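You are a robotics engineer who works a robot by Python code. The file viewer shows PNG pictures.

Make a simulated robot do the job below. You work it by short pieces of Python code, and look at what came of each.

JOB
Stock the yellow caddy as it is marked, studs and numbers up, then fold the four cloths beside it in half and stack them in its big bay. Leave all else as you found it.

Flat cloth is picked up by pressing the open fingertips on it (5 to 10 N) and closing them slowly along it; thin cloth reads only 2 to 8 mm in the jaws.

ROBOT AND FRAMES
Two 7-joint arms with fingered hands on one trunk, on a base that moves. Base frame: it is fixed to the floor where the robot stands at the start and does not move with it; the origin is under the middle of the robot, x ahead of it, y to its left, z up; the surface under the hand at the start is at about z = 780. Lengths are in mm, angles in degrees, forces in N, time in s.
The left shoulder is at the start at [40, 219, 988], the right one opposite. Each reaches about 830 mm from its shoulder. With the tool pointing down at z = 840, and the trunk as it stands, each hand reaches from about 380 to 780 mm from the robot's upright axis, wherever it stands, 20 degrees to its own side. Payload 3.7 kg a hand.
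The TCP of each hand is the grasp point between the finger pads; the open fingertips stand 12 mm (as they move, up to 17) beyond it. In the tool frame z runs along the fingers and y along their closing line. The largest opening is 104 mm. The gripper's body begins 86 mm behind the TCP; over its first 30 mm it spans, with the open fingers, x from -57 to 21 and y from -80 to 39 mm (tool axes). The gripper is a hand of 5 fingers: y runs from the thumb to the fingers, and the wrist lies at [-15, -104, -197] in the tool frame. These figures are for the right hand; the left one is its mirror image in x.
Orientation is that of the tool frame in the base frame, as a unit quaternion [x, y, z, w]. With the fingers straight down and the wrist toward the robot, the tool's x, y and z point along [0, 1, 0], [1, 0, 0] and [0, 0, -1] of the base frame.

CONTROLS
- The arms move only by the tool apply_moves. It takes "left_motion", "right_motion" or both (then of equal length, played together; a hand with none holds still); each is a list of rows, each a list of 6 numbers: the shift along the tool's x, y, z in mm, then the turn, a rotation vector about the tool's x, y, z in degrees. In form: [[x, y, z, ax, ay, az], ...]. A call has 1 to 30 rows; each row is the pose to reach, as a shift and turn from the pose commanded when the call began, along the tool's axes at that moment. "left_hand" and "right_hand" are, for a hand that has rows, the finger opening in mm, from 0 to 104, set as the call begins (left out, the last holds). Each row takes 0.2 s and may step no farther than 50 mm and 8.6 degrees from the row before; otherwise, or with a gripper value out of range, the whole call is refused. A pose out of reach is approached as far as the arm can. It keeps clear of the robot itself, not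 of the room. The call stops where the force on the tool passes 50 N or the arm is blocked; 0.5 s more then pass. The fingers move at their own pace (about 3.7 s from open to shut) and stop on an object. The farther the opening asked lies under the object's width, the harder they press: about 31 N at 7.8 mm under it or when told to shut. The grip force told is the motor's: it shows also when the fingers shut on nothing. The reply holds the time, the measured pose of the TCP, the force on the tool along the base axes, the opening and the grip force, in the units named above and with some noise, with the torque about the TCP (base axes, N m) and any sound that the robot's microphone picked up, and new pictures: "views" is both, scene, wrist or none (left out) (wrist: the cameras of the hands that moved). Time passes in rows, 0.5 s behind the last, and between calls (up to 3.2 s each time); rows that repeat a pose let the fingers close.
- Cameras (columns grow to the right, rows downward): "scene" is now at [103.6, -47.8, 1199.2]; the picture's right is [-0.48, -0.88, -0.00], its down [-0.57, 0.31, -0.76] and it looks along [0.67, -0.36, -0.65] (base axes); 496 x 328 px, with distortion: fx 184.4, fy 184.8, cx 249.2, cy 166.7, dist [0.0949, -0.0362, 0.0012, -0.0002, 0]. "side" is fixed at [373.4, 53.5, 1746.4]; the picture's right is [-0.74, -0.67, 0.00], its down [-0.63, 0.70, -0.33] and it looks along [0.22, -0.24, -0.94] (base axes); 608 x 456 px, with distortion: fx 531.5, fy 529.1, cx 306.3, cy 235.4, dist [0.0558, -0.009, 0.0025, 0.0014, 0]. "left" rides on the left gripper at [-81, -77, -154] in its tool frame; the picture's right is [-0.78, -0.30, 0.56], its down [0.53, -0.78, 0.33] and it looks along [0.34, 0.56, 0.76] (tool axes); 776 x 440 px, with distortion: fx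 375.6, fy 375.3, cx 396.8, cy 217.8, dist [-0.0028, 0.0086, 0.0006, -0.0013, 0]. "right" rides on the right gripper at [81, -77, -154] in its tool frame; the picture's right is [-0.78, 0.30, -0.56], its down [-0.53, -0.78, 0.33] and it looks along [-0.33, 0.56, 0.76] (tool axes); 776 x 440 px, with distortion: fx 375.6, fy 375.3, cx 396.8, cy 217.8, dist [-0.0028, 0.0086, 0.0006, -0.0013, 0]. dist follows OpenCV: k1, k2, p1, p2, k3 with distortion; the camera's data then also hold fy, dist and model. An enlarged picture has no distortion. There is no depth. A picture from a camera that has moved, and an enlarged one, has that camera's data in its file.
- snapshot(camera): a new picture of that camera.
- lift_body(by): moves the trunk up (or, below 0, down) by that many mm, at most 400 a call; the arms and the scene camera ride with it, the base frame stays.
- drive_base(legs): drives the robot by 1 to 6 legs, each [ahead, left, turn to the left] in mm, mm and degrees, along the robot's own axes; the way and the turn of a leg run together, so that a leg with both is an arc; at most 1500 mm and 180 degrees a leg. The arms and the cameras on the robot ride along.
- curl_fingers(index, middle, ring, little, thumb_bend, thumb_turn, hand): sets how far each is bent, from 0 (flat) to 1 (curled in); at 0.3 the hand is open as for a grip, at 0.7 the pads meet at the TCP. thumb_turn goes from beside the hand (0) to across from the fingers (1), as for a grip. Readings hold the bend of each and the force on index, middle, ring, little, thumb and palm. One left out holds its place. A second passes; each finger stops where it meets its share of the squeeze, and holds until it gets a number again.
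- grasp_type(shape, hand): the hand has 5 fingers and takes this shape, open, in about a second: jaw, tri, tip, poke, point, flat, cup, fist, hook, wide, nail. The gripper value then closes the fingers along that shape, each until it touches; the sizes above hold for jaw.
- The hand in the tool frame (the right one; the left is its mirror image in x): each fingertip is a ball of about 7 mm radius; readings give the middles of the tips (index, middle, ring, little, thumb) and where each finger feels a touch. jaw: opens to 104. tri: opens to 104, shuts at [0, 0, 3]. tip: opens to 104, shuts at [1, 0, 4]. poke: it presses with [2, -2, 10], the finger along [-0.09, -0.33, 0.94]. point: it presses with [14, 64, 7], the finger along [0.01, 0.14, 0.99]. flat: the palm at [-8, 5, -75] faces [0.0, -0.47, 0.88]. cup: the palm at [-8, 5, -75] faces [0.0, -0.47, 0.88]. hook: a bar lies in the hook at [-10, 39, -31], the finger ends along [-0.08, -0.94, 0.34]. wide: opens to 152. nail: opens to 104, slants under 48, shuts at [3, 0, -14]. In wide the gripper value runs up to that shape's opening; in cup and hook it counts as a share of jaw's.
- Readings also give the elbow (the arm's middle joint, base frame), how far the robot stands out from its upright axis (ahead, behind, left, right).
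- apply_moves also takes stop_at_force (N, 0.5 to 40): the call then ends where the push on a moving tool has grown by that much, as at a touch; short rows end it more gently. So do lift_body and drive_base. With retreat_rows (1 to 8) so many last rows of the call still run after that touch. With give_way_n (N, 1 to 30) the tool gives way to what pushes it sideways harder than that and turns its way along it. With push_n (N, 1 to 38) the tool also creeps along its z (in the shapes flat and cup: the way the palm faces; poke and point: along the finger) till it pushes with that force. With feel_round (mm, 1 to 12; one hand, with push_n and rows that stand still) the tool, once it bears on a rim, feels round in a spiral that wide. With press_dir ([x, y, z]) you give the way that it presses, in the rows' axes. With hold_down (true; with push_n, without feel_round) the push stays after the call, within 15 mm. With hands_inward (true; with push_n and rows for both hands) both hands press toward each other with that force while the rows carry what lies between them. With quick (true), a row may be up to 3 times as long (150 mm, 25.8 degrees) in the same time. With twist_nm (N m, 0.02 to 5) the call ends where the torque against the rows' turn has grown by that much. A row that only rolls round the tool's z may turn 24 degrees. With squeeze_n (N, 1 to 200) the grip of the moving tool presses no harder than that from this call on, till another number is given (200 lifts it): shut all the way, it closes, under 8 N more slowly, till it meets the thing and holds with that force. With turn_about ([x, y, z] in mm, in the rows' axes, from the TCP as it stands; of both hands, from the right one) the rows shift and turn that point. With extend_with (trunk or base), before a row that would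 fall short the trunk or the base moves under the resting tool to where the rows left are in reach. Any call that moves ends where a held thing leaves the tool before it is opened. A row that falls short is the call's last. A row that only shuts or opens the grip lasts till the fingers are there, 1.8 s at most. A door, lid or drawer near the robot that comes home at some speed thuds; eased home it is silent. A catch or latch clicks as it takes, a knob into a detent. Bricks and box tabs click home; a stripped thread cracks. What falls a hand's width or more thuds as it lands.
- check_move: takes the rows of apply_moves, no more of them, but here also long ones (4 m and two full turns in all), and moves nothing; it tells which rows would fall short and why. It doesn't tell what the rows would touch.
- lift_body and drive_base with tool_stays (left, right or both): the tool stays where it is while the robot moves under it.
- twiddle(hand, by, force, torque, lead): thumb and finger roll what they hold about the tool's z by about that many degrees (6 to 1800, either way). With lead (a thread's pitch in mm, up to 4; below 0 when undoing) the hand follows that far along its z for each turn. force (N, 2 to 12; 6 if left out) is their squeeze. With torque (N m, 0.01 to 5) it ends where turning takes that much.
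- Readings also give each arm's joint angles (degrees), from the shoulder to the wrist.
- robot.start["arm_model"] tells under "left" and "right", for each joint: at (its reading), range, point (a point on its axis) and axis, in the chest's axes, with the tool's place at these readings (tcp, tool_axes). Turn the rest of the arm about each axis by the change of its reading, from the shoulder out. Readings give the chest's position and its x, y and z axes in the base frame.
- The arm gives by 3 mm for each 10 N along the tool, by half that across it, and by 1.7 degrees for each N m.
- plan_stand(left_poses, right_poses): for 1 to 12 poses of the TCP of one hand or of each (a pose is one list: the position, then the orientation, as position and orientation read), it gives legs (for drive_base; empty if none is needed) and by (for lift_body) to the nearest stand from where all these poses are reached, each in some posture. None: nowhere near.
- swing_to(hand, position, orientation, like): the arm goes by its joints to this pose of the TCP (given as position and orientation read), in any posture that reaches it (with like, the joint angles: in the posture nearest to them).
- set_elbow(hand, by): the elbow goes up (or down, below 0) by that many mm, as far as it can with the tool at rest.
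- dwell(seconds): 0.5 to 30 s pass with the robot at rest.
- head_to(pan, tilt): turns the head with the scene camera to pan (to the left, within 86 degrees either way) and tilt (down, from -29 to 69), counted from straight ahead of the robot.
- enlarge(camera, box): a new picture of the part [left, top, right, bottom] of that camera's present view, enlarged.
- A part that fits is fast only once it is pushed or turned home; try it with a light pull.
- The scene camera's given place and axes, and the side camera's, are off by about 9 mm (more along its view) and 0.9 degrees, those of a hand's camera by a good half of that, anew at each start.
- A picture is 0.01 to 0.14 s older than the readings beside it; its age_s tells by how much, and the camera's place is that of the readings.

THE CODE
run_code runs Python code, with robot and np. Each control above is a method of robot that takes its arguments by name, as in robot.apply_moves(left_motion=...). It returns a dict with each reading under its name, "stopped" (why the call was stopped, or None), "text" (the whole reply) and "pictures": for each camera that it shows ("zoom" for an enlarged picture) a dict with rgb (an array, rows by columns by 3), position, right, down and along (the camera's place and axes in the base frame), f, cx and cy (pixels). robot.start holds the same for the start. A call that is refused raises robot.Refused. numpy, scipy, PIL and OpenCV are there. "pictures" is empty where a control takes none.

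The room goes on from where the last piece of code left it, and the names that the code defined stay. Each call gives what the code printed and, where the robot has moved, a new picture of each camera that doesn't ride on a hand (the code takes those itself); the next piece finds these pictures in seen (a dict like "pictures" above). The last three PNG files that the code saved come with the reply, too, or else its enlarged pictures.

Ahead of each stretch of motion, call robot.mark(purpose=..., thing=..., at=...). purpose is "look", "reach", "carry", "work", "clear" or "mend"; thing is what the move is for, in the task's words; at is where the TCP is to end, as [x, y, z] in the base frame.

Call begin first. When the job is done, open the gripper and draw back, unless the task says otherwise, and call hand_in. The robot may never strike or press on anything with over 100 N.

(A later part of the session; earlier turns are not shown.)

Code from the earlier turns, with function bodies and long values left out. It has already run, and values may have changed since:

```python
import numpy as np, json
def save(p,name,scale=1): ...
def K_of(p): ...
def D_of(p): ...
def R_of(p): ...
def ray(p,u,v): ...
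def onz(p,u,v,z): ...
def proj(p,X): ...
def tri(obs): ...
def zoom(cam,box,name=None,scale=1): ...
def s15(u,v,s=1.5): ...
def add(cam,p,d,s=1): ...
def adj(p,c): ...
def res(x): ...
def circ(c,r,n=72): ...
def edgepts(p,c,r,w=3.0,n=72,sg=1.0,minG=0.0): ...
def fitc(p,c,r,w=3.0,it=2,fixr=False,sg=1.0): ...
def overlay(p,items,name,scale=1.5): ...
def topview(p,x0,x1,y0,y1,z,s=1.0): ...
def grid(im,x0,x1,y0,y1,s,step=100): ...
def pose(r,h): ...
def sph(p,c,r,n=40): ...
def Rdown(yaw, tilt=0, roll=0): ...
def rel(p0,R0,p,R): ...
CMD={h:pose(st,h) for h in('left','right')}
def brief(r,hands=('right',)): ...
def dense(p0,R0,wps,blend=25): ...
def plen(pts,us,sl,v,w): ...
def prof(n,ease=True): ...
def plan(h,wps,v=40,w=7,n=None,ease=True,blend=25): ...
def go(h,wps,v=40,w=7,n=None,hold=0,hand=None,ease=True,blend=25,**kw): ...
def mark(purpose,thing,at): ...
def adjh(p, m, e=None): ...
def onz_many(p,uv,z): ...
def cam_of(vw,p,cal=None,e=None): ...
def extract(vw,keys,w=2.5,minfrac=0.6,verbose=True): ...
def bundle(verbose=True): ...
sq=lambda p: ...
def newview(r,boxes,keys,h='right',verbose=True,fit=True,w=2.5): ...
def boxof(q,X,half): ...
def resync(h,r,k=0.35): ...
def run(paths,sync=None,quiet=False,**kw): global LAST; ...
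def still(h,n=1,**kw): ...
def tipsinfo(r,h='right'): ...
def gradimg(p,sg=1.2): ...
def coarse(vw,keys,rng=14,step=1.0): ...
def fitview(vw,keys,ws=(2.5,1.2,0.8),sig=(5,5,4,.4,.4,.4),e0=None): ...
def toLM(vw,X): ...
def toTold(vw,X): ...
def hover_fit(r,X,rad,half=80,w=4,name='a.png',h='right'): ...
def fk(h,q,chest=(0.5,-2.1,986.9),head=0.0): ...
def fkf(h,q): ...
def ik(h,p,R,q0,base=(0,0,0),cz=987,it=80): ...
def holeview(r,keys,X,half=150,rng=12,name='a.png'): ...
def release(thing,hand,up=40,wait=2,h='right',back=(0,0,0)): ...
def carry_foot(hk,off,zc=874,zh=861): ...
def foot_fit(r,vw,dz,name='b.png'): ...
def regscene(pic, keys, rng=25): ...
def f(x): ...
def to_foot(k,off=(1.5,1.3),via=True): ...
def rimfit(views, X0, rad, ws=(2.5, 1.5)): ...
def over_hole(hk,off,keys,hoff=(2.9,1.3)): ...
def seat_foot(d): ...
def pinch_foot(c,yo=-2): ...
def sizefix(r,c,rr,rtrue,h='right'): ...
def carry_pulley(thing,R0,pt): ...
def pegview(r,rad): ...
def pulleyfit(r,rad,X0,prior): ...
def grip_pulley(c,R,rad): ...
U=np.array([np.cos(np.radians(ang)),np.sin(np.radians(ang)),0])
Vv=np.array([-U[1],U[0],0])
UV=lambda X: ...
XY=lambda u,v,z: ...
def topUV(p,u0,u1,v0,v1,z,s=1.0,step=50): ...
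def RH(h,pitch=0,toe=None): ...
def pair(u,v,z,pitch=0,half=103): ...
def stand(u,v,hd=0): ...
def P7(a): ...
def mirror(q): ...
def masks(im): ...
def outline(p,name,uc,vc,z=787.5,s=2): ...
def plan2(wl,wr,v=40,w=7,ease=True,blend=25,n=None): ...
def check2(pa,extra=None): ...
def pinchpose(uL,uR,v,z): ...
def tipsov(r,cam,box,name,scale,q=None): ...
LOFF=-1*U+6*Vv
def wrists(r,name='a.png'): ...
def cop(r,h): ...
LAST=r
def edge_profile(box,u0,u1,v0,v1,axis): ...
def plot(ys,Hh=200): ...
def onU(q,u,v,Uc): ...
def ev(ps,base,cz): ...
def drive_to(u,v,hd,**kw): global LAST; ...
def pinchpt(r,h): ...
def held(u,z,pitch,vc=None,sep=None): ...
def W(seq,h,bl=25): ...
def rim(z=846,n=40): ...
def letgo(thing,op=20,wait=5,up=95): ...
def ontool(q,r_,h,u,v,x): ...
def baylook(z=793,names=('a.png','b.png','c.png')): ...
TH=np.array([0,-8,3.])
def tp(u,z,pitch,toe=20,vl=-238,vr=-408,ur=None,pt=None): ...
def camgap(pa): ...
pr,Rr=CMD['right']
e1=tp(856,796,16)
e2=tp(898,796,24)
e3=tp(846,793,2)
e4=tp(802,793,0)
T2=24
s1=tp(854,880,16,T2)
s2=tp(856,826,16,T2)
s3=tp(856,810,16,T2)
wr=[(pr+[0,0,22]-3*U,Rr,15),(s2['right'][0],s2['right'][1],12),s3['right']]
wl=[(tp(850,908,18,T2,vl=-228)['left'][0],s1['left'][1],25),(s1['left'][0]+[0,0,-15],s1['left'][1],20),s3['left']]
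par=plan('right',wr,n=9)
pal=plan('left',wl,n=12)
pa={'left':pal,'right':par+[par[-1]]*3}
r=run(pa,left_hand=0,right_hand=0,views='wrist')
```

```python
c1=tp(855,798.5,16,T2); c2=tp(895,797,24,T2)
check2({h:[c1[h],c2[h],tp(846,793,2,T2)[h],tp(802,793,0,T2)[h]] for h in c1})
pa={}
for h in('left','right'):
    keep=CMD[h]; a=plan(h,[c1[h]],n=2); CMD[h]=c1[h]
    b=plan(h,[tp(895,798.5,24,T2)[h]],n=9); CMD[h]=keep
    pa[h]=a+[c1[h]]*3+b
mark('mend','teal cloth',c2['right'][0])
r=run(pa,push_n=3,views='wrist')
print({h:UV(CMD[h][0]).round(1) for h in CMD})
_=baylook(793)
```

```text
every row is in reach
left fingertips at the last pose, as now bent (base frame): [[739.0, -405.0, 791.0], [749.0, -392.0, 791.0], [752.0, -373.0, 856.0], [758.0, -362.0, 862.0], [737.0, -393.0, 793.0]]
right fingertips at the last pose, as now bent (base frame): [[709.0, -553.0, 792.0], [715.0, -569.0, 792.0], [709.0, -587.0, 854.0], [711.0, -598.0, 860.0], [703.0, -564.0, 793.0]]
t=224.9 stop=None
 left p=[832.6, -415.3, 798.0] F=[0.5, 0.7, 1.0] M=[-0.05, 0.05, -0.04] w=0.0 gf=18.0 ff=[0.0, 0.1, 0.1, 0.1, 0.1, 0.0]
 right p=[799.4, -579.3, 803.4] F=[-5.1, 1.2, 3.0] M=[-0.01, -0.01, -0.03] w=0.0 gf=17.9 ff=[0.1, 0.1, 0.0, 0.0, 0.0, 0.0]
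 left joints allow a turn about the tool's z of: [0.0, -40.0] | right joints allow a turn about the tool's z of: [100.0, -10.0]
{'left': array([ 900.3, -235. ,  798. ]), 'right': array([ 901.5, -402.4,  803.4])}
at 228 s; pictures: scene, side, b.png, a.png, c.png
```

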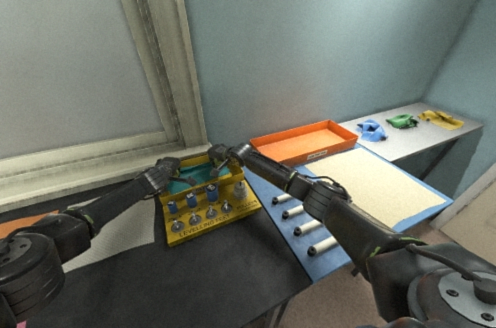

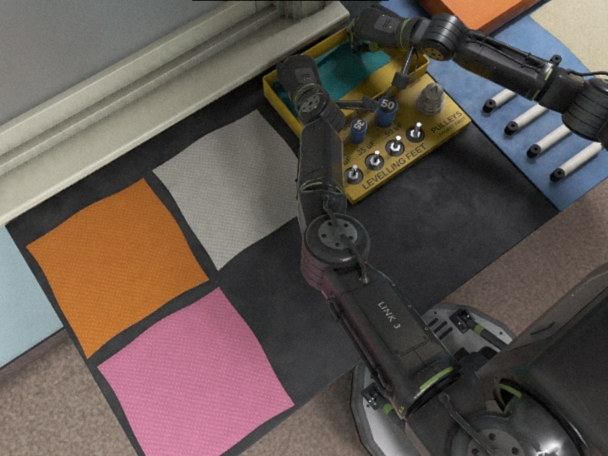

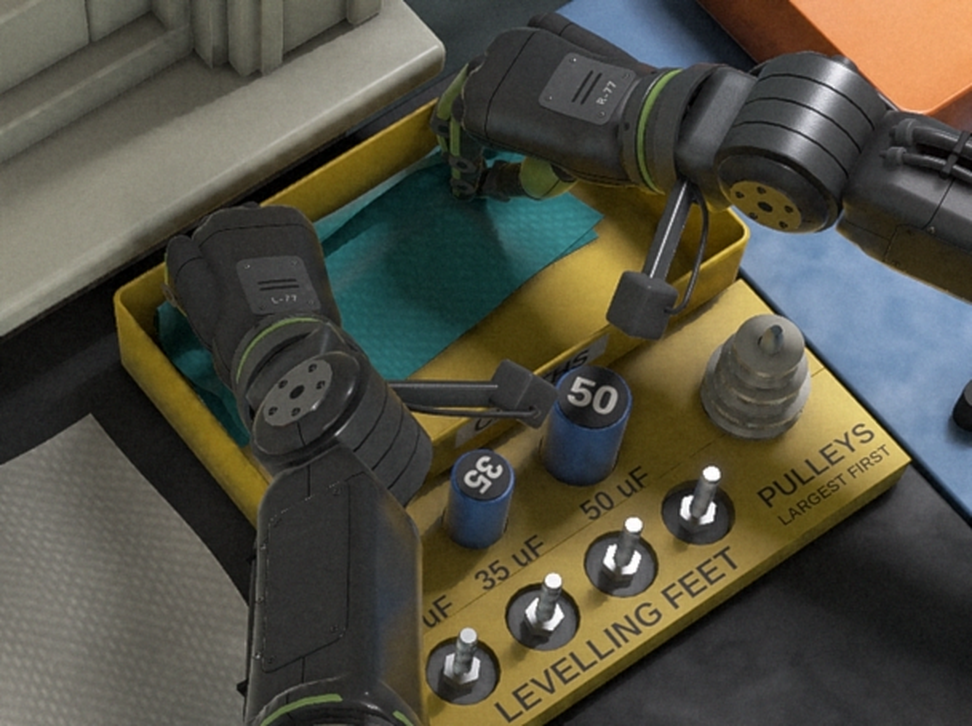

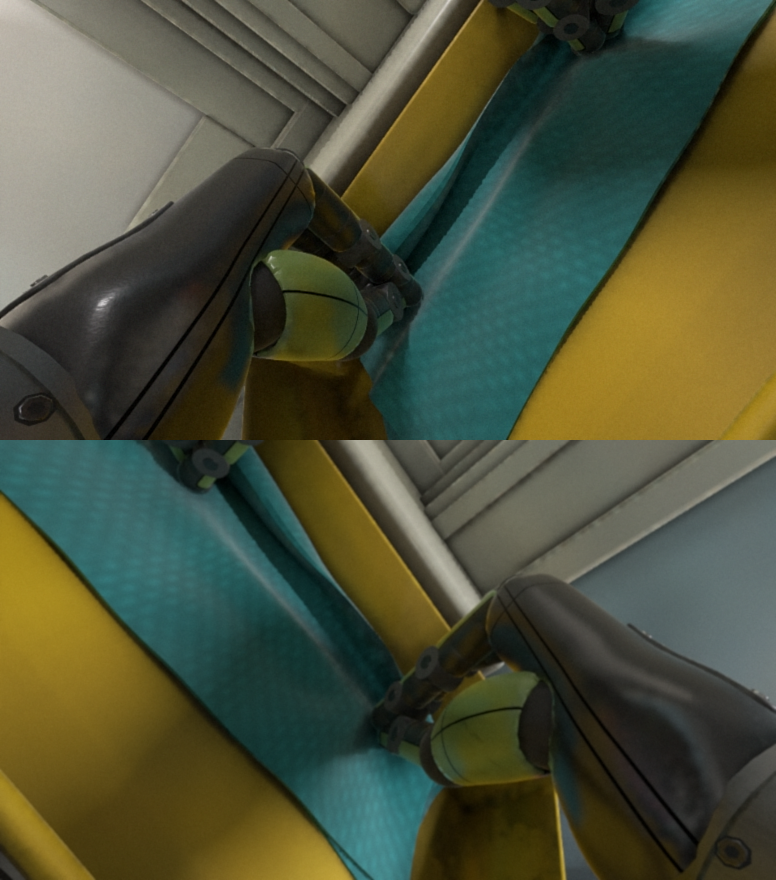

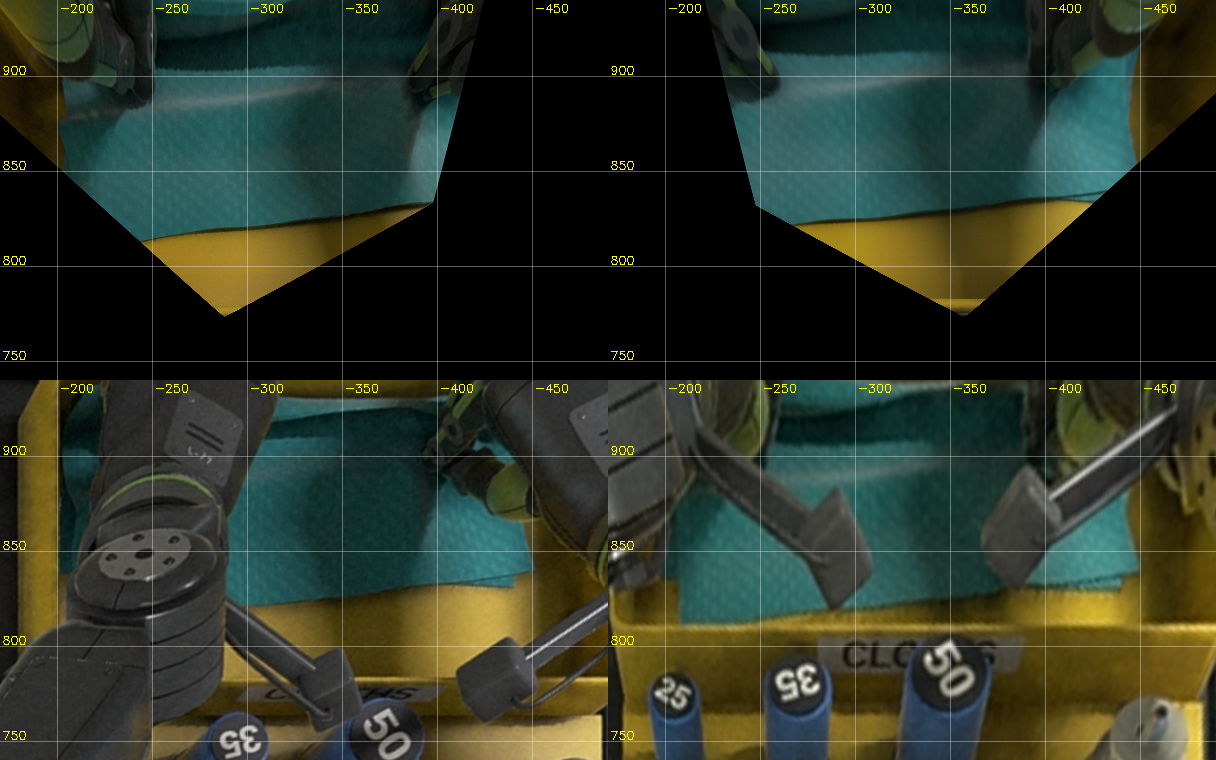

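```python
print(LAST['left_joint angles'],LAST['right_joint angles'])
print([j['range'] for j in robot.start['arm_model']['left']['joints']] if 'joints' in robot.start['arm_model']['left'] else robot.start['arm_model']['left'])
print(LAST['text'])
z1=zoom('scene',[150,140,260,215],'a.png',1.5)
z2=zoom('left',[300,150,620,440],'b.png',1.2)
```

```text
[76.2, -3.4, -104.0, 35.3, -141.4, 22.0, -128.6] [53.7, 27.8, -49.9, 60.8, 40.4, -31.9, 3.2]
{'at': [106.69, 10.38, -81.82, 81.24, -110.55, 91.12, -110.18], 'range': [[-66.0, 170.0], [-23.0, 147.0], [-147.0, 147.0], [2.0, 144.0], [-164.0, 164.0], [-115.0, 115.0], [-172.0, 172.0]], 'point': [[39.4, 152.7, 0.3], [39.4, 221.3, 0.1], [129.1, 238.5, 27.0], [340.8, 259.2, 93.6], [384.5, 178.1, 120.2], [438.7, -7.9, 166.1], [471.9, -7.9, 122.3]], 'axis': [[0.0, -1.0, 0.0021], [-0.2877, 0.002, 0.9577], [-0.942, -0.1808, -0.2826], [0.3094, -0.142, -0.9403], [-0.2719, 0.9343, -0.2305], [0.7447, 0.356, 0.5645], [-0.6041, 0.0, 0.7969]], 'slides': [False, False, False, False, False, False, False], 'tcp': [543.8, -23.3, -30.8], 'tool_axes': [[-0.0094, 0.9999, -0.0071], [1.0, 0.0094, 0.0028], [0.0029, -0.007, -1.0]]}
time: 224.9
left_position: [832.6, -415.3, 798.0]
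left_orientation: [0.872, 0.444, 0.163, 0.128]
left_ft_force: [0.5, 0.7, 1.0]
left_moment: [-0.05, 0.05, -0.04]
left_grip_width: 0.0
left_grip_force: 18.0
left_shape: tri
left_bend: [0.7, 0.72, 1.0, 1.0, 0.7, 1.0]
left_finger forces: [0.0, 0.1, 0.1, 0.1, 0.1, 0.0]
left_fingertips: [[-10.6, 1.1, 4.3], [11.1, 0.9, 3.0], [24.7, -4.0, -66.5], [37.2, -5.2, -71.2], [0.6, -1.3, 2.1]]
left_joint angles: [76.2, -3.4, -104.0, 35.3, -141.4, 22.0, -128.6]
left_elbow: [487.1, -129.9, 1038.1]
right_position: [799.4, -579.3, 803.4]
right_orientation: [0.614, 0.762, 0.095, 0.184]
right_ft_force: [-5.1, 1.2, 3.0]
right_moment: [-0.01, -0.01, -0.03]
right_grip_width: 0.0
right_grip_force: 17.9
right_shape: tri
right_bend: [0.71, 0.71, 1.0, 1.0, 0.7, 1.0]
right_finger forces: [0.1, 0.1, 0.0, 0.0, 0.0, 0.0]
right_fingertips: [[6.7, -0.8, 3.6], [-7.7, 1.7, 2.8], [-25.1, -5.0, -65.7], [-36.6, -6.1, -70.9], [-0.5, -5.2, 3.1]]
right_joint angles: [53.7, 27.8, -49.9, 60.8, 40.4, -31.9, 3.2]
right_elbow: [338.1, -647.0, 957.9]
left joints allow a turn about the tool's z of: [0.0, -40.0]
right joints allow a turn about the tool's z of: [100.0, -10.0]
trunk travel left (down, up): [-354.0, 117.0]
robot x, y, heading: [114.0, -252.4, -9.2]
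stands out: [760.0, 370.0, 280.0, 430.0]
chest position: [119.9, -255.9, 1116.9]
chest axes: [[0.9876, -0.1568, -0.002], [0.1568, 0.9876, 0.001], [0.0018, -0.0013, 1.0]]
head pan, tilt: [-28.6, 40.5]
at 230 s; pictures: a.png, b.png
```

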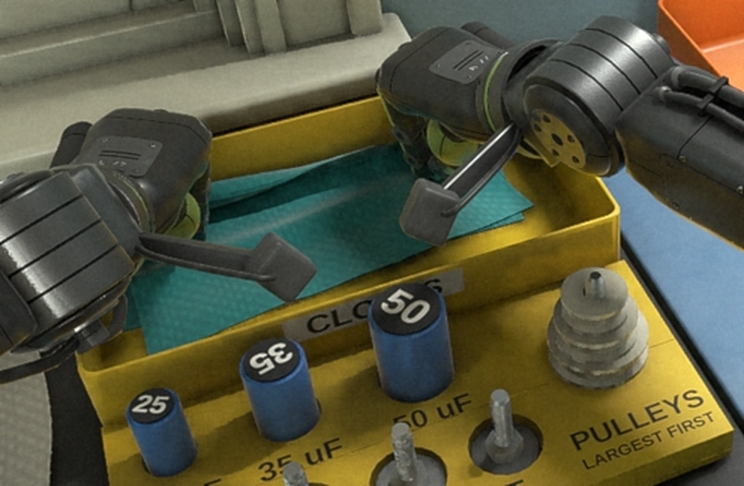

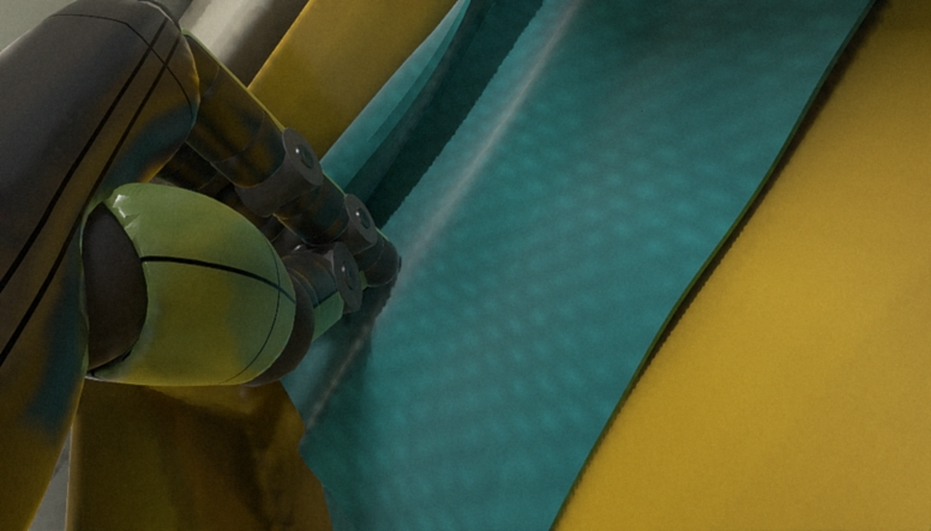

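```python
PT=np.array([0,0,3.])
def seg(h,start,wps,**kw):
    keep=CMD[h]; CMD[h]=start; o=plan(h,wps,**kw); CMD[h]=keep; return o
def tq(uL,uR,z,pitch,toe=T2,**k): return tp(uL,z,pitch,toe,ur=uR,pt=PT,**k)
up1=tq(892,893,818,22); up2=tq(851,860,820,14); dn=tq(849,858,801,14)
pa=plan2([(up1['left'][0],up1['left'][1],10),(up2['left'][0],up2['left'][1],10),dn['left']],[(up1['right'][0],up1['right'][1],10),(up2['right'][0],up2['right'][1],10),dn['right']],n=7)
mark('mend','teal cloth',dn['right'][0])
r=run(pa)
en=tq(897,884,801,23)
pa={h:[CMD[h]]*4+seg(h,CMD[h],[en[h]],n=10) for h in('left','right')}
r=run(pa,push_n=4,views='wrist')
print({h:UV(CMD[h][0]).round(1) for h in CMD})
_=baylook(793)
```

```text
t=232.2 stop=None
 left p=[781.4, -401.3, 801.3] F=[0.3, 0.3, 0.2] M=[-0.03, 0.05, -0.03] w=0.0 gf=3.5 ff=[0.0, 0.1, 0.0, 0.0, 0.1, 0.0]
 right p=[756.9, -574.9, 802.9] F=[0.1, 0.0, 0.5] M=[-0.01, 0.03, 0.0] w=0.0 gf=17.5 ff=[0.0, 0.0, 0.1, 0.0, 0.0, 0.1]
 left joints allow a turn about the tool's z of: [10.0, -60.0] | right joints allow a turn about the tool's z of: [110.0, -50.0]
t=235.6 stop=None
 left p=[829.9, -412.3, 797.6] F=[-1.0, 1.2, 3.5] M=[-0.06, 0.02, -0.03] w=0.0 gf=18.5 ff=[0.0, 0.0, 0.0, 0.0, 0.1, 0.1]
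 right p=[781.5, -579.8, 801.0] F=[-0.5, -0.1, 1.2] M=[-0.01, 0.03, -0.01] w=0.0 gf=17.8 ff=[0.1, 0.1, 0.0, 0.0, 0.0, 0.0]
 left joints allow a turn about the tool's z of: [0.0, -40.0] | right joints allow a turn about the tool's z of: [110.0, -60.0]
{'left': array([ 897. , -232.7,  797.6]), 'right': array([ 884.1, -406.5,  801. ])}
at 238 s; pictures: scene, side, b.png, a.png, c.png
```

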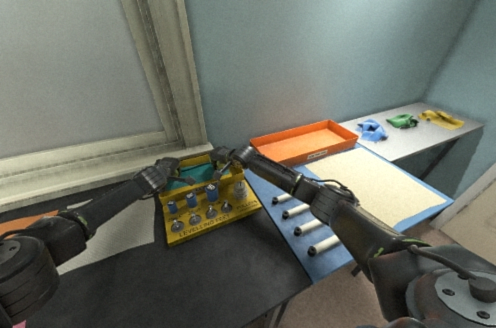

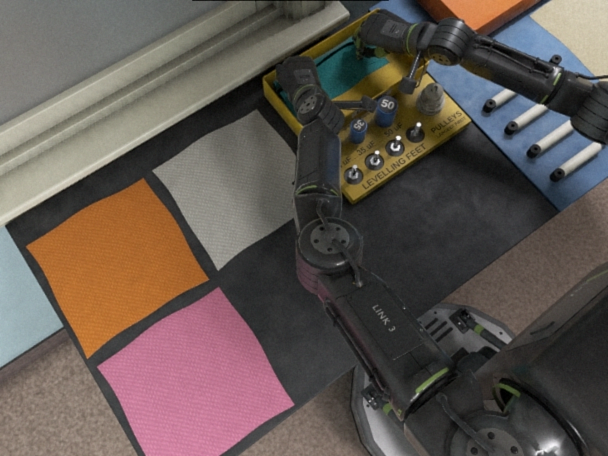

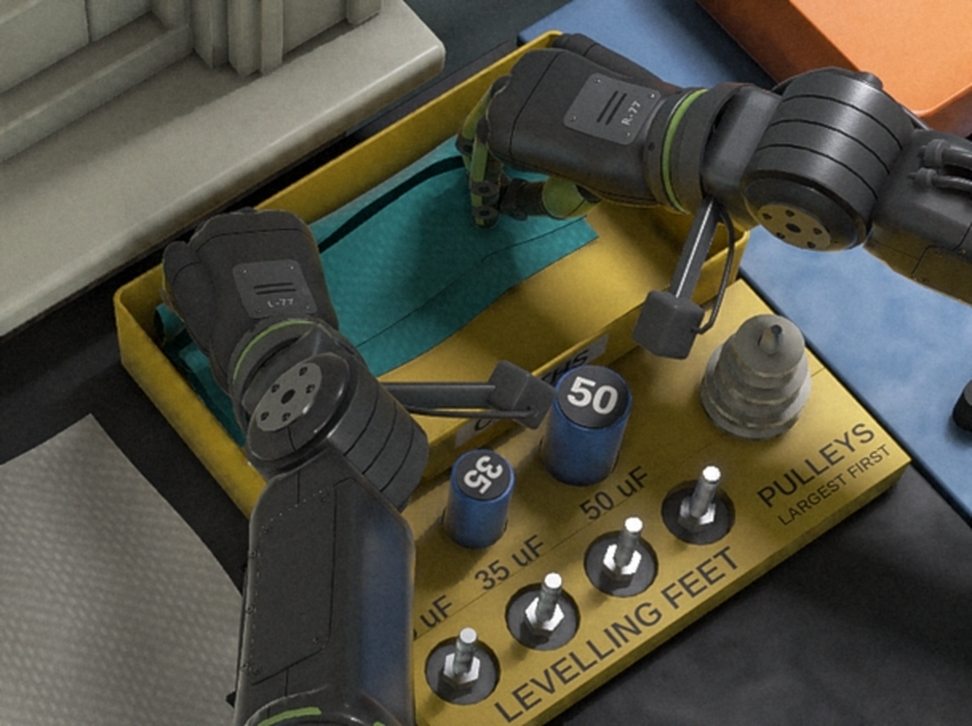

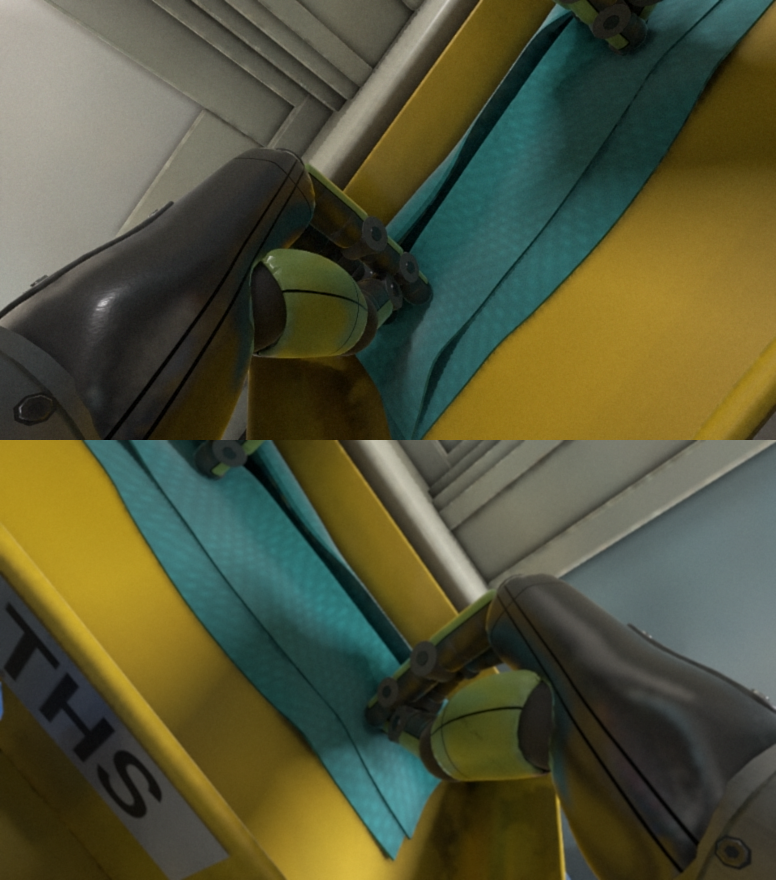

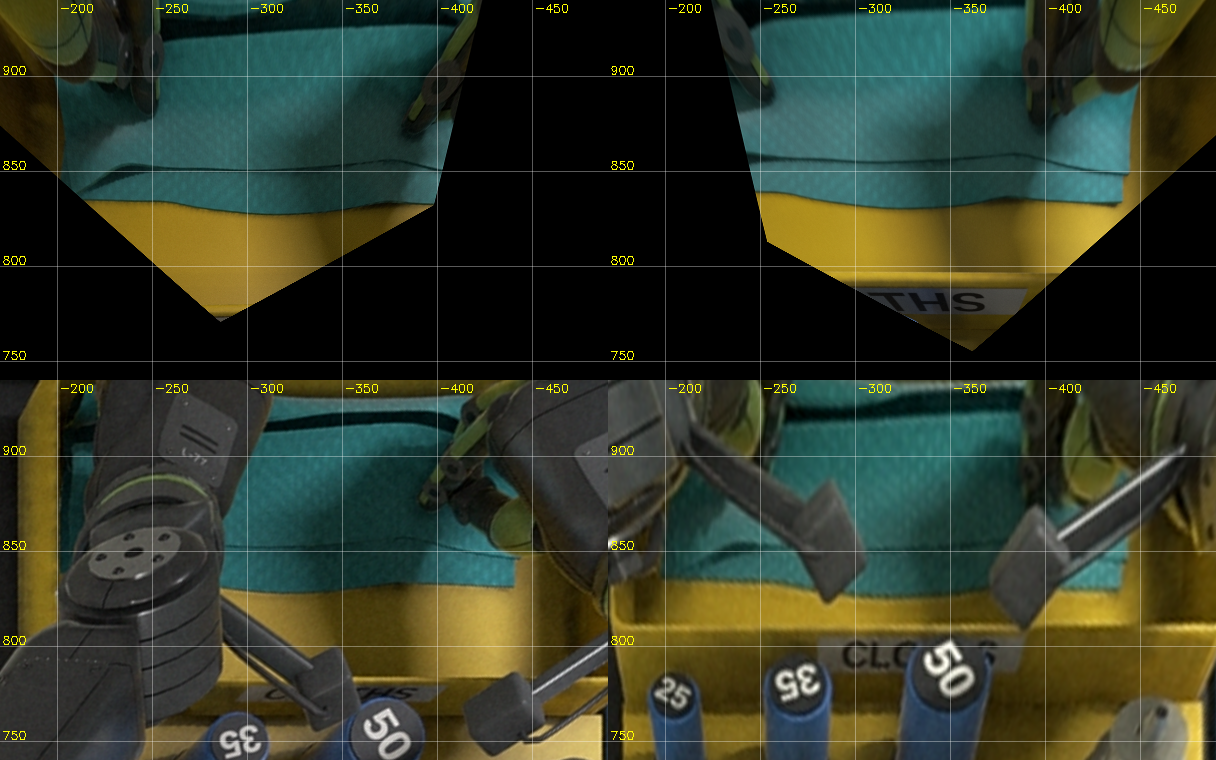

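```python
tipsinfo(LAST,'left'); tipsinfo(LAST,'right')
up1=tq(890,878,816,20,vl=-242,vr=-404); up2=tq(848,846,818,7,vl=-244,vr=-402); dn=tq(843,842,803,4,vl=-244,vr=-402)
pa=plan2([(up1['left'][0],up1['left'][1],10),(up2['left'][0],up2['left'][1],10),dn['left']],[(up1['right'][0],up1['right'][1],10),(up2['right'][0],up2['right'][1],10),dn['right']],n=7)
camgap(pa); check2(pa)
mark('mend','teal cloth',dn['right'][0])
r=run(pa,views='wrist')
for h in('left','right'):
    p,R=pose(r,h); print(h,[UV(p+R.apply(r[h+'_fingertips'][i])).round(1) for i in(0,1,4)])
_=baylook(793)
```

```text
tips [[-7.8, -1.9, 2.5], [12.4, -3.4, 0.7], [1.1, 7.6, -2.1]]
  tips [[11.3, -0.5, 3.1], [-7.7, 0.9, 3.1], [0.9, 0.9, 1.2]]
[(80, 164, 174), (74, 160, 168), (73, 160, 166), (71, 160, 164), (70, 161, 161), (70, 161, 161), (70, 161, 160)]
every row is in reach
left fingertips at the last pose, as now bent (base frame): [[769.0, -411.0, 800.0], [779.0, -394.0, 802.0], [781.0, -382.0, 868.0], [786.0, -371.0, 873.0], [782.0, -410.0, 805.0]]
right fingertips at the last pose, as now bent (base frame): [[739.0, -555.0, 802.0], [745.0, -573.0, 803.0], [740.0, -591.0, 871.0], [739.0, -602.0, 877.0], [743.0, -564.0, 804.0]]
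t=242.5 stop=None
 left p=[775.3, -406.1, 802.6] F=[0.6, 0.5, 0.2] M=[-0.05, 0.09, -0.05] w=0.0 gf=3.1 ff=[0.0, 0.1, 0.0, 0.0, 0.0, 0.0]
 right p=[742.6, -564.5, 805.2] F=[-0.3, 0.3, 0.6] M=[-0.05, 0.0, -0.03] w=0.0 gf=2.6 ff=[0.0, 0.0, 0.0, 0.1, 0.0, 0.1]
 left joints allow a turn about the tool's z of: [10.0, -50.0] | right joints allow a turn about the tool's z of: [100.0, -50.0]
left [array([ 839. , -247.9,  798.9]), array([ 844.4, -227.2,  800.8]), array([ 847.1, -241.4,  805.1])]
right [array([ 843.5, -388.2,  800.7]), array([ 849.9, -407.6,  801.8]), array([ 840.5, -401.2,  804.4])]
at 243 s; pictures: scene, side, b.png, a.png, c.png
```

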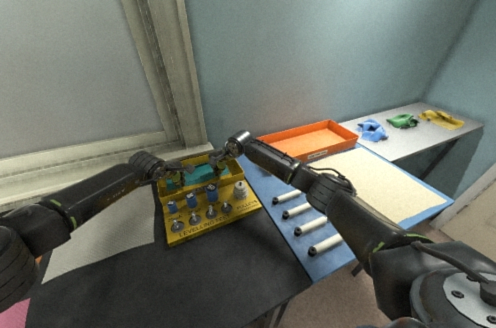

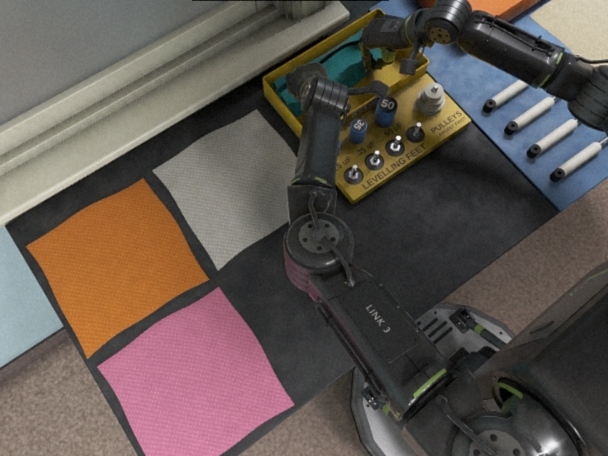

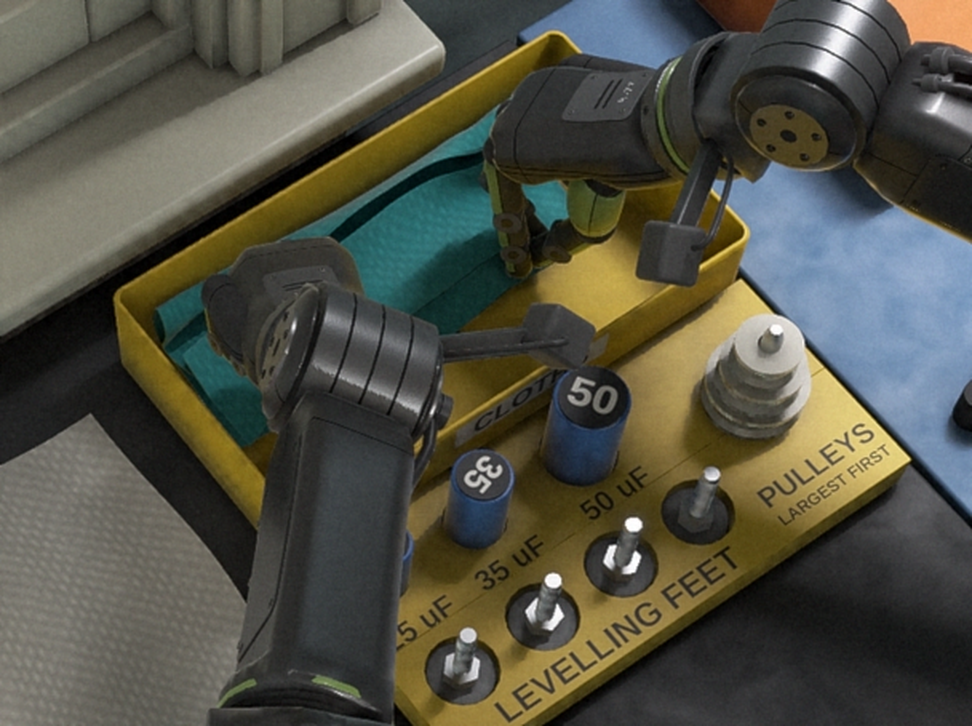

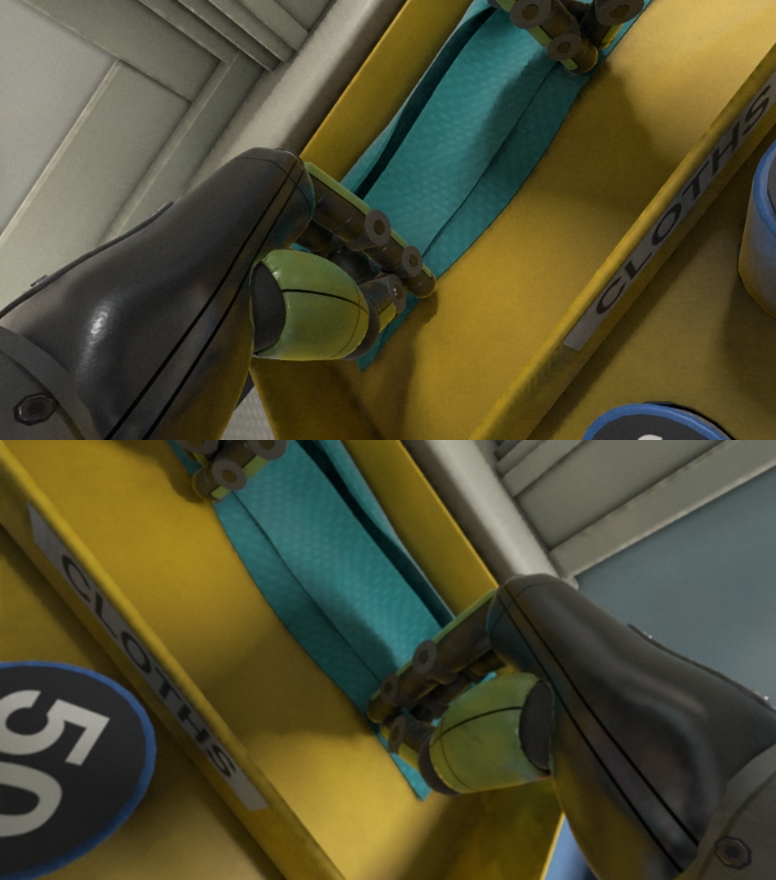

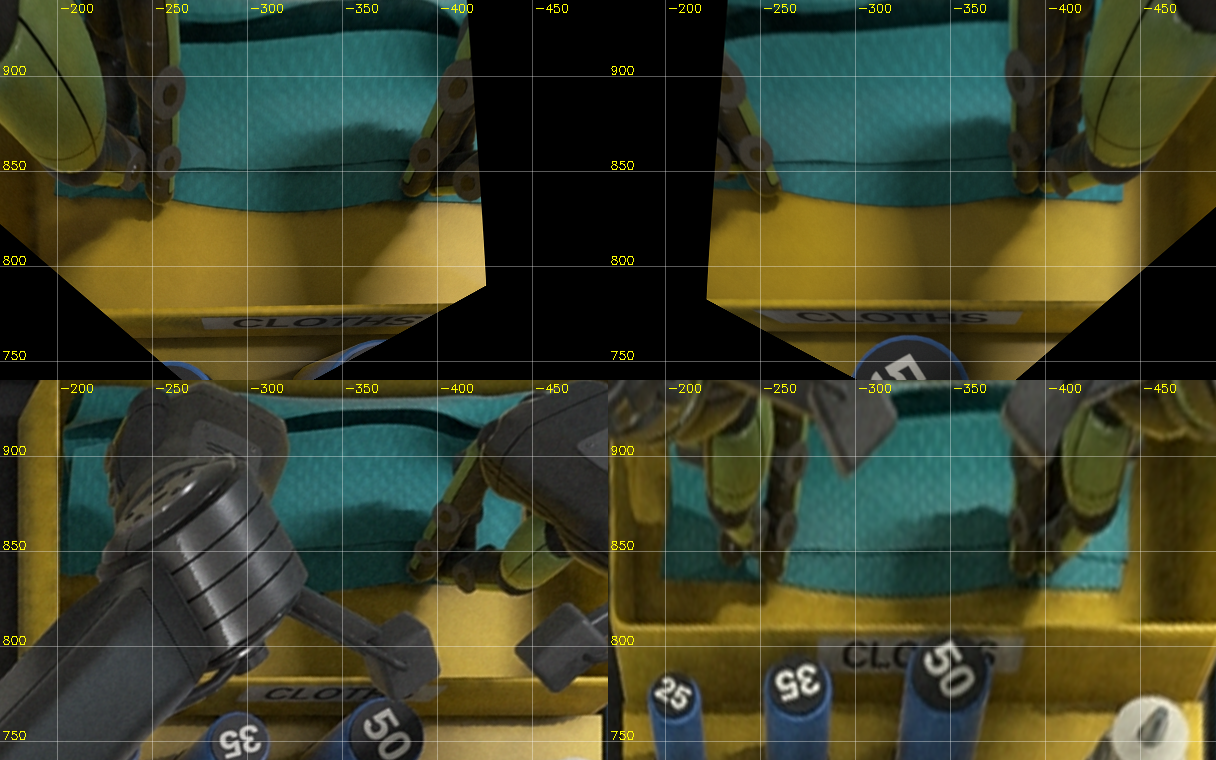

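```python
c1=tq(848,841.5,797,4,vl=-252,vr=-402); c2=tq(808,805,797,-1,vl=-252,vr=-402)
pa={h:seg(h,CMD[h],[c1[h]],n=2)+[c1[h]]*4+seg(h,c1[h],[c2[h]],n=9) for h in('left','right')}
camgap({h:pa[h][::4] for h in pa}); check2(pa)
mark('mend','teal cloth',c2['right'][0])
r=run(pa,push_n=4,views='wrist')
print({h:UV(CMD[h][0]).round(1) for h in CMD},r.get('left_touch'),r.get('right_touch'))
_=baylook(793)
```

```text
[(65, 155, 158), (62, 151, 156), (62, 152, 156), (62, 153, 155)]
every row is in reach
left fingertips at the last pose, as now bent (base frame): [[733.0, -416.0, 796.0], [743.0, -397.0, 797.0], [749.0, -383.0, 859.0], [756.0, -373.0, 865.0], [743.0, -411.0, 801.0]]
right fingertips at the last pose, as now bent (base frame): [[708.0, -548.0, 795.0], [711.0, -567.0, 796.0], [707.0, -584.0, 861.0], [707.0, -595.0, 866.0], [704.0, -559.0, 800.0]]
t=246.1 stop=None
 left p=[737.5, -408.6, 796.1] F=[-1.6, -0.8, 4.1] M=[-0.03, 0.11, -0.02] w=0.0 gf=17.8 ff=[0.0, 0.0, 0.1, 0.1, 0.0, 0.0]
 right p=[707.1, -558.5, 799.4] F=[2.7, 0.1, 4.2] M=[0.01, -0.04, -0.03] w=0.0 gf=18.1 ff=[0.0, 0.0, 0.1, 0.1, 0.0, 0.1]
 left joints allow a turn about the tool's z of: [10.0, -60.0] | right joints allow a turn about the tool's z of: [110.0, -60.0]
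{'left': array([ 805.8, -248.1,  796.1]), 'right': array([ 806.9, -401. ,  799.4])} None None
at 249 s; pictures: scene, side, b.png, a.png, c.png
```

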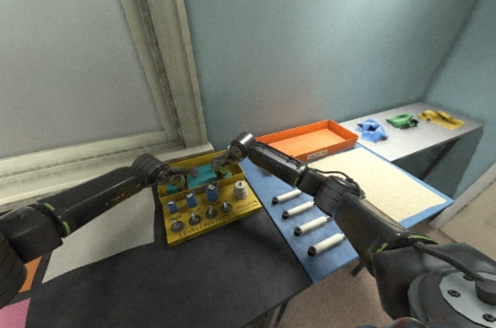

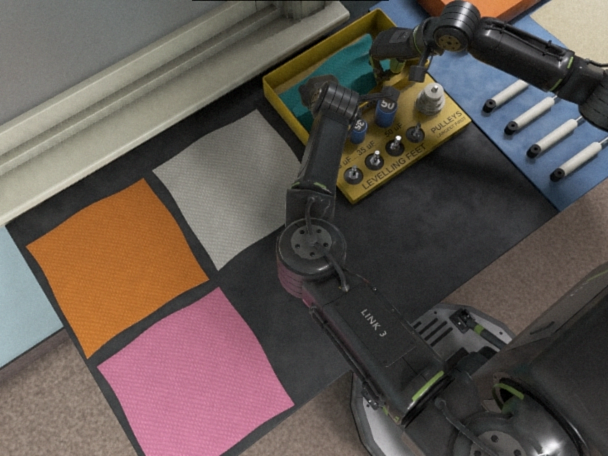

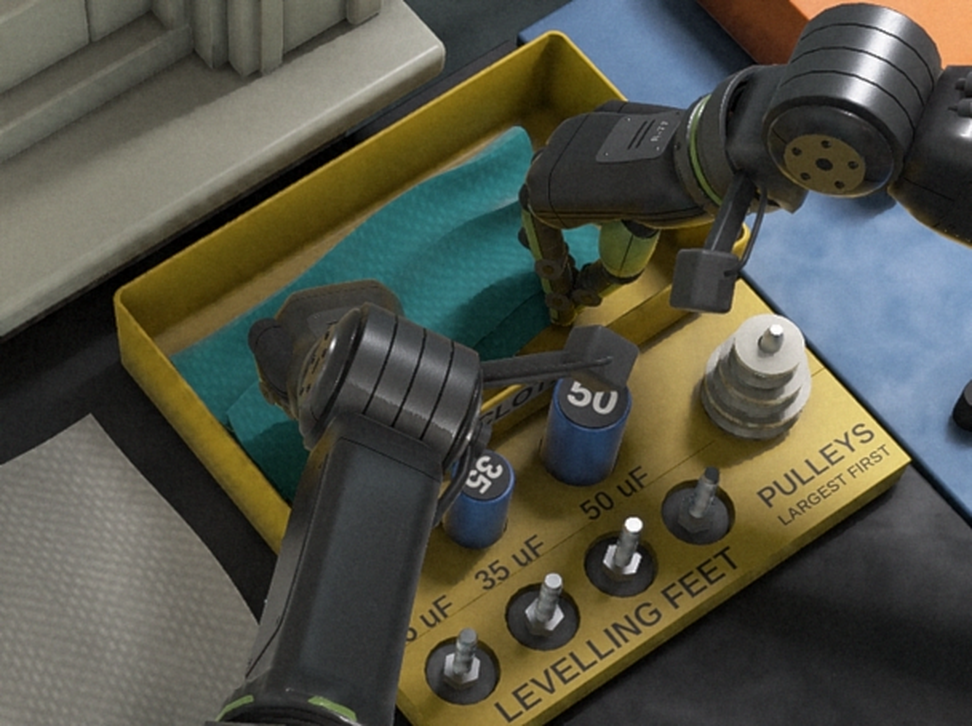

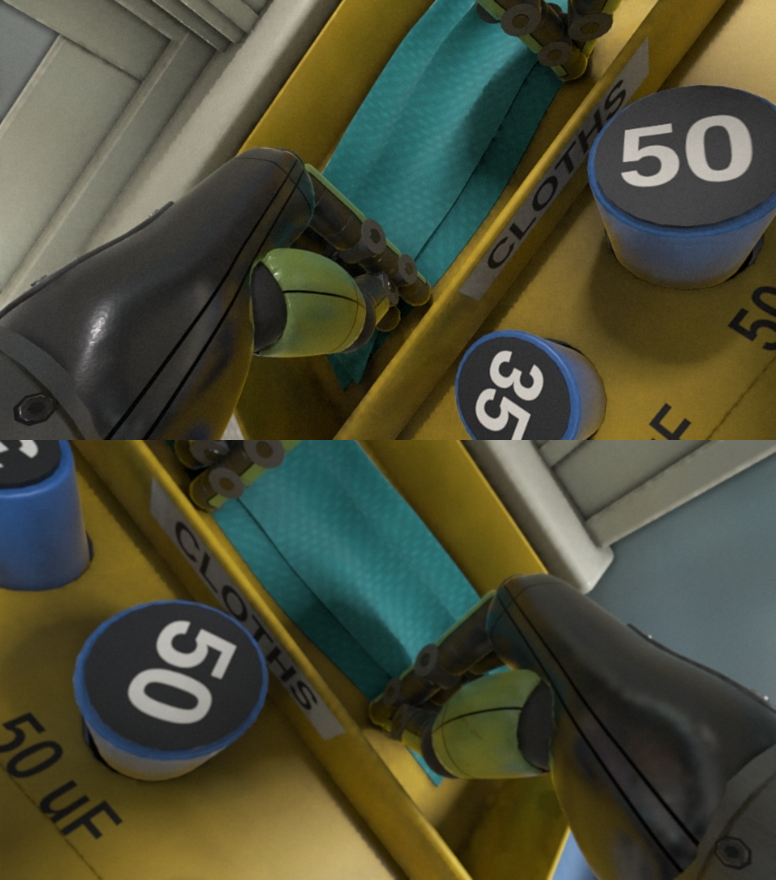

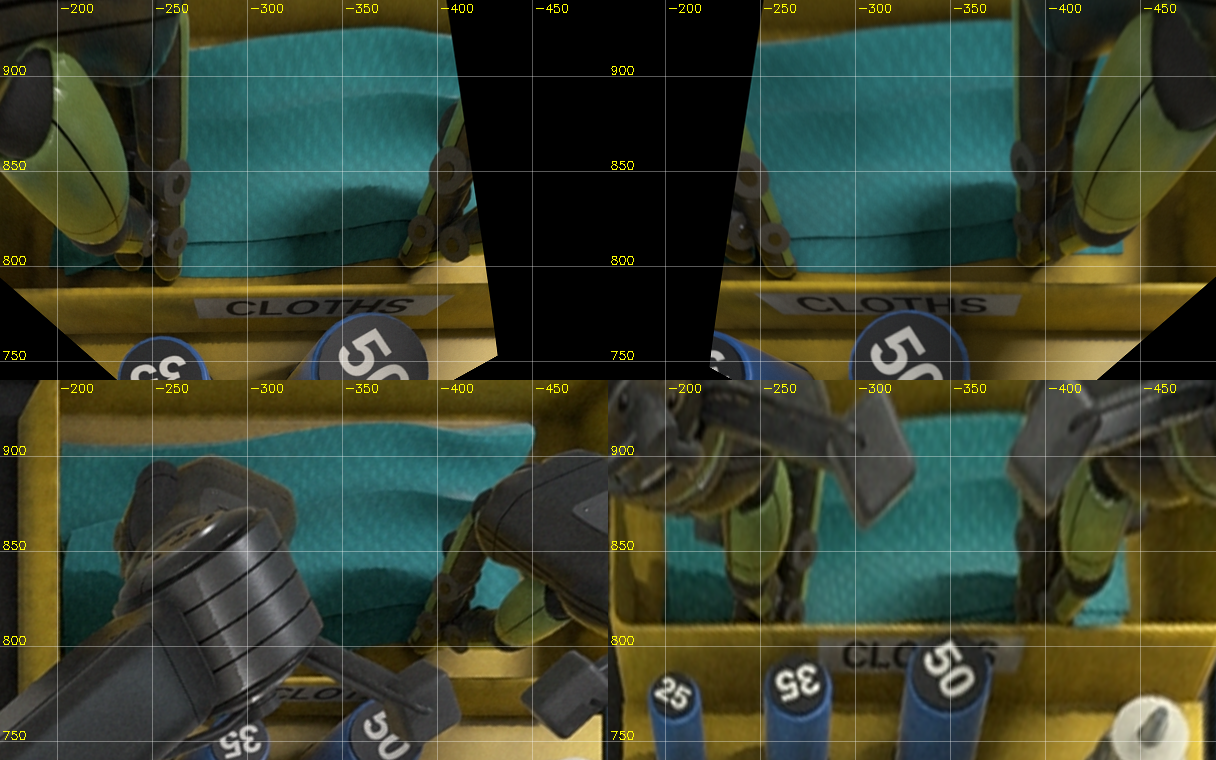

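```python
a1=tq(810,810,815,0,vl=-248,vr=-403); a2=tq(836,836,816,3,vl=-243,vr=-406); c1=tq(838,837,801,3,vl=-243,vr=-406); c2=tq(810,806,801,-1,vl=-243,vr=-406)
pa=plan2(*[[(a1[h][0],a1[h][1],8),(a2[h][0],a2[h][1],8),c1[h]] for h in('left','right')],n=6)
mark('mend','teal cloth',c2['right'][0])
r=run(pa)
pa={h:[CMD[h]]*3+seg(h,CMD[h],[c2[h]],n=8) for h in('left','right')}
r=run(pa,push_n=4,views='wrist')
print({h:UV(CMD[h][0]).round(1) for h in CMD},r.get('left_touch'),r.get('right_touch'))
_=baylook(793)
```

```text
t=250.8 stop=None
 left p=[771.7, -402.9, 800.7] F=[0.1, 0.3, 0.0] M=[-0.04, 0.02, -0.01] w=0.0 gf=2.9 ff=[0.0, 0.0, 0.1, 0.0, 0.1, 0.0]
 right p=[735.7, -567.5, 800.7] F=[0.4, 0.3, 0.3] M=[-0.03, 0.06, 0.0] w=0.0 gf=15.5 ff=[0.0, 0.1, 0.0, 0.1, 0.0, 0.0]
 left joints allow a turn about the tool's z of: [10.0, -50.0] | right joints allow a turn about the tool's z of: [100.0, -50.0]
t=253.5 stop=None
 left p=[743.3, -400.7, 797.7] F=[1.6, -1.8, 5.7] M=[-0.11, 0.02, 0.0] w=0.0 gf=18.2 ff=[0.1, 0.0, 0.0, 0.0, 0.0, 0.0]
 right p=[707.0, -562.0, 798.5] F=[1.0, 0.2, 3.0] M=[0.04, -0.04, -0.02] w=0.0 gf=17.9 ff=[0.0, 0.0, 0.1, 0.0, 0.1, 0.0]
 left joints allow a turn about the tool's z of: [10.0, -60.0] | right joints allow a turn about the tool's z of: [110.0, -50.0]
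{'left': array([ 809.9, -239.1,  797.7]), 'right': array([ 807.5, -404.5,  798.5])} None None
at 256 s; pictures: scene, side, b.png, a.png, c.png
```

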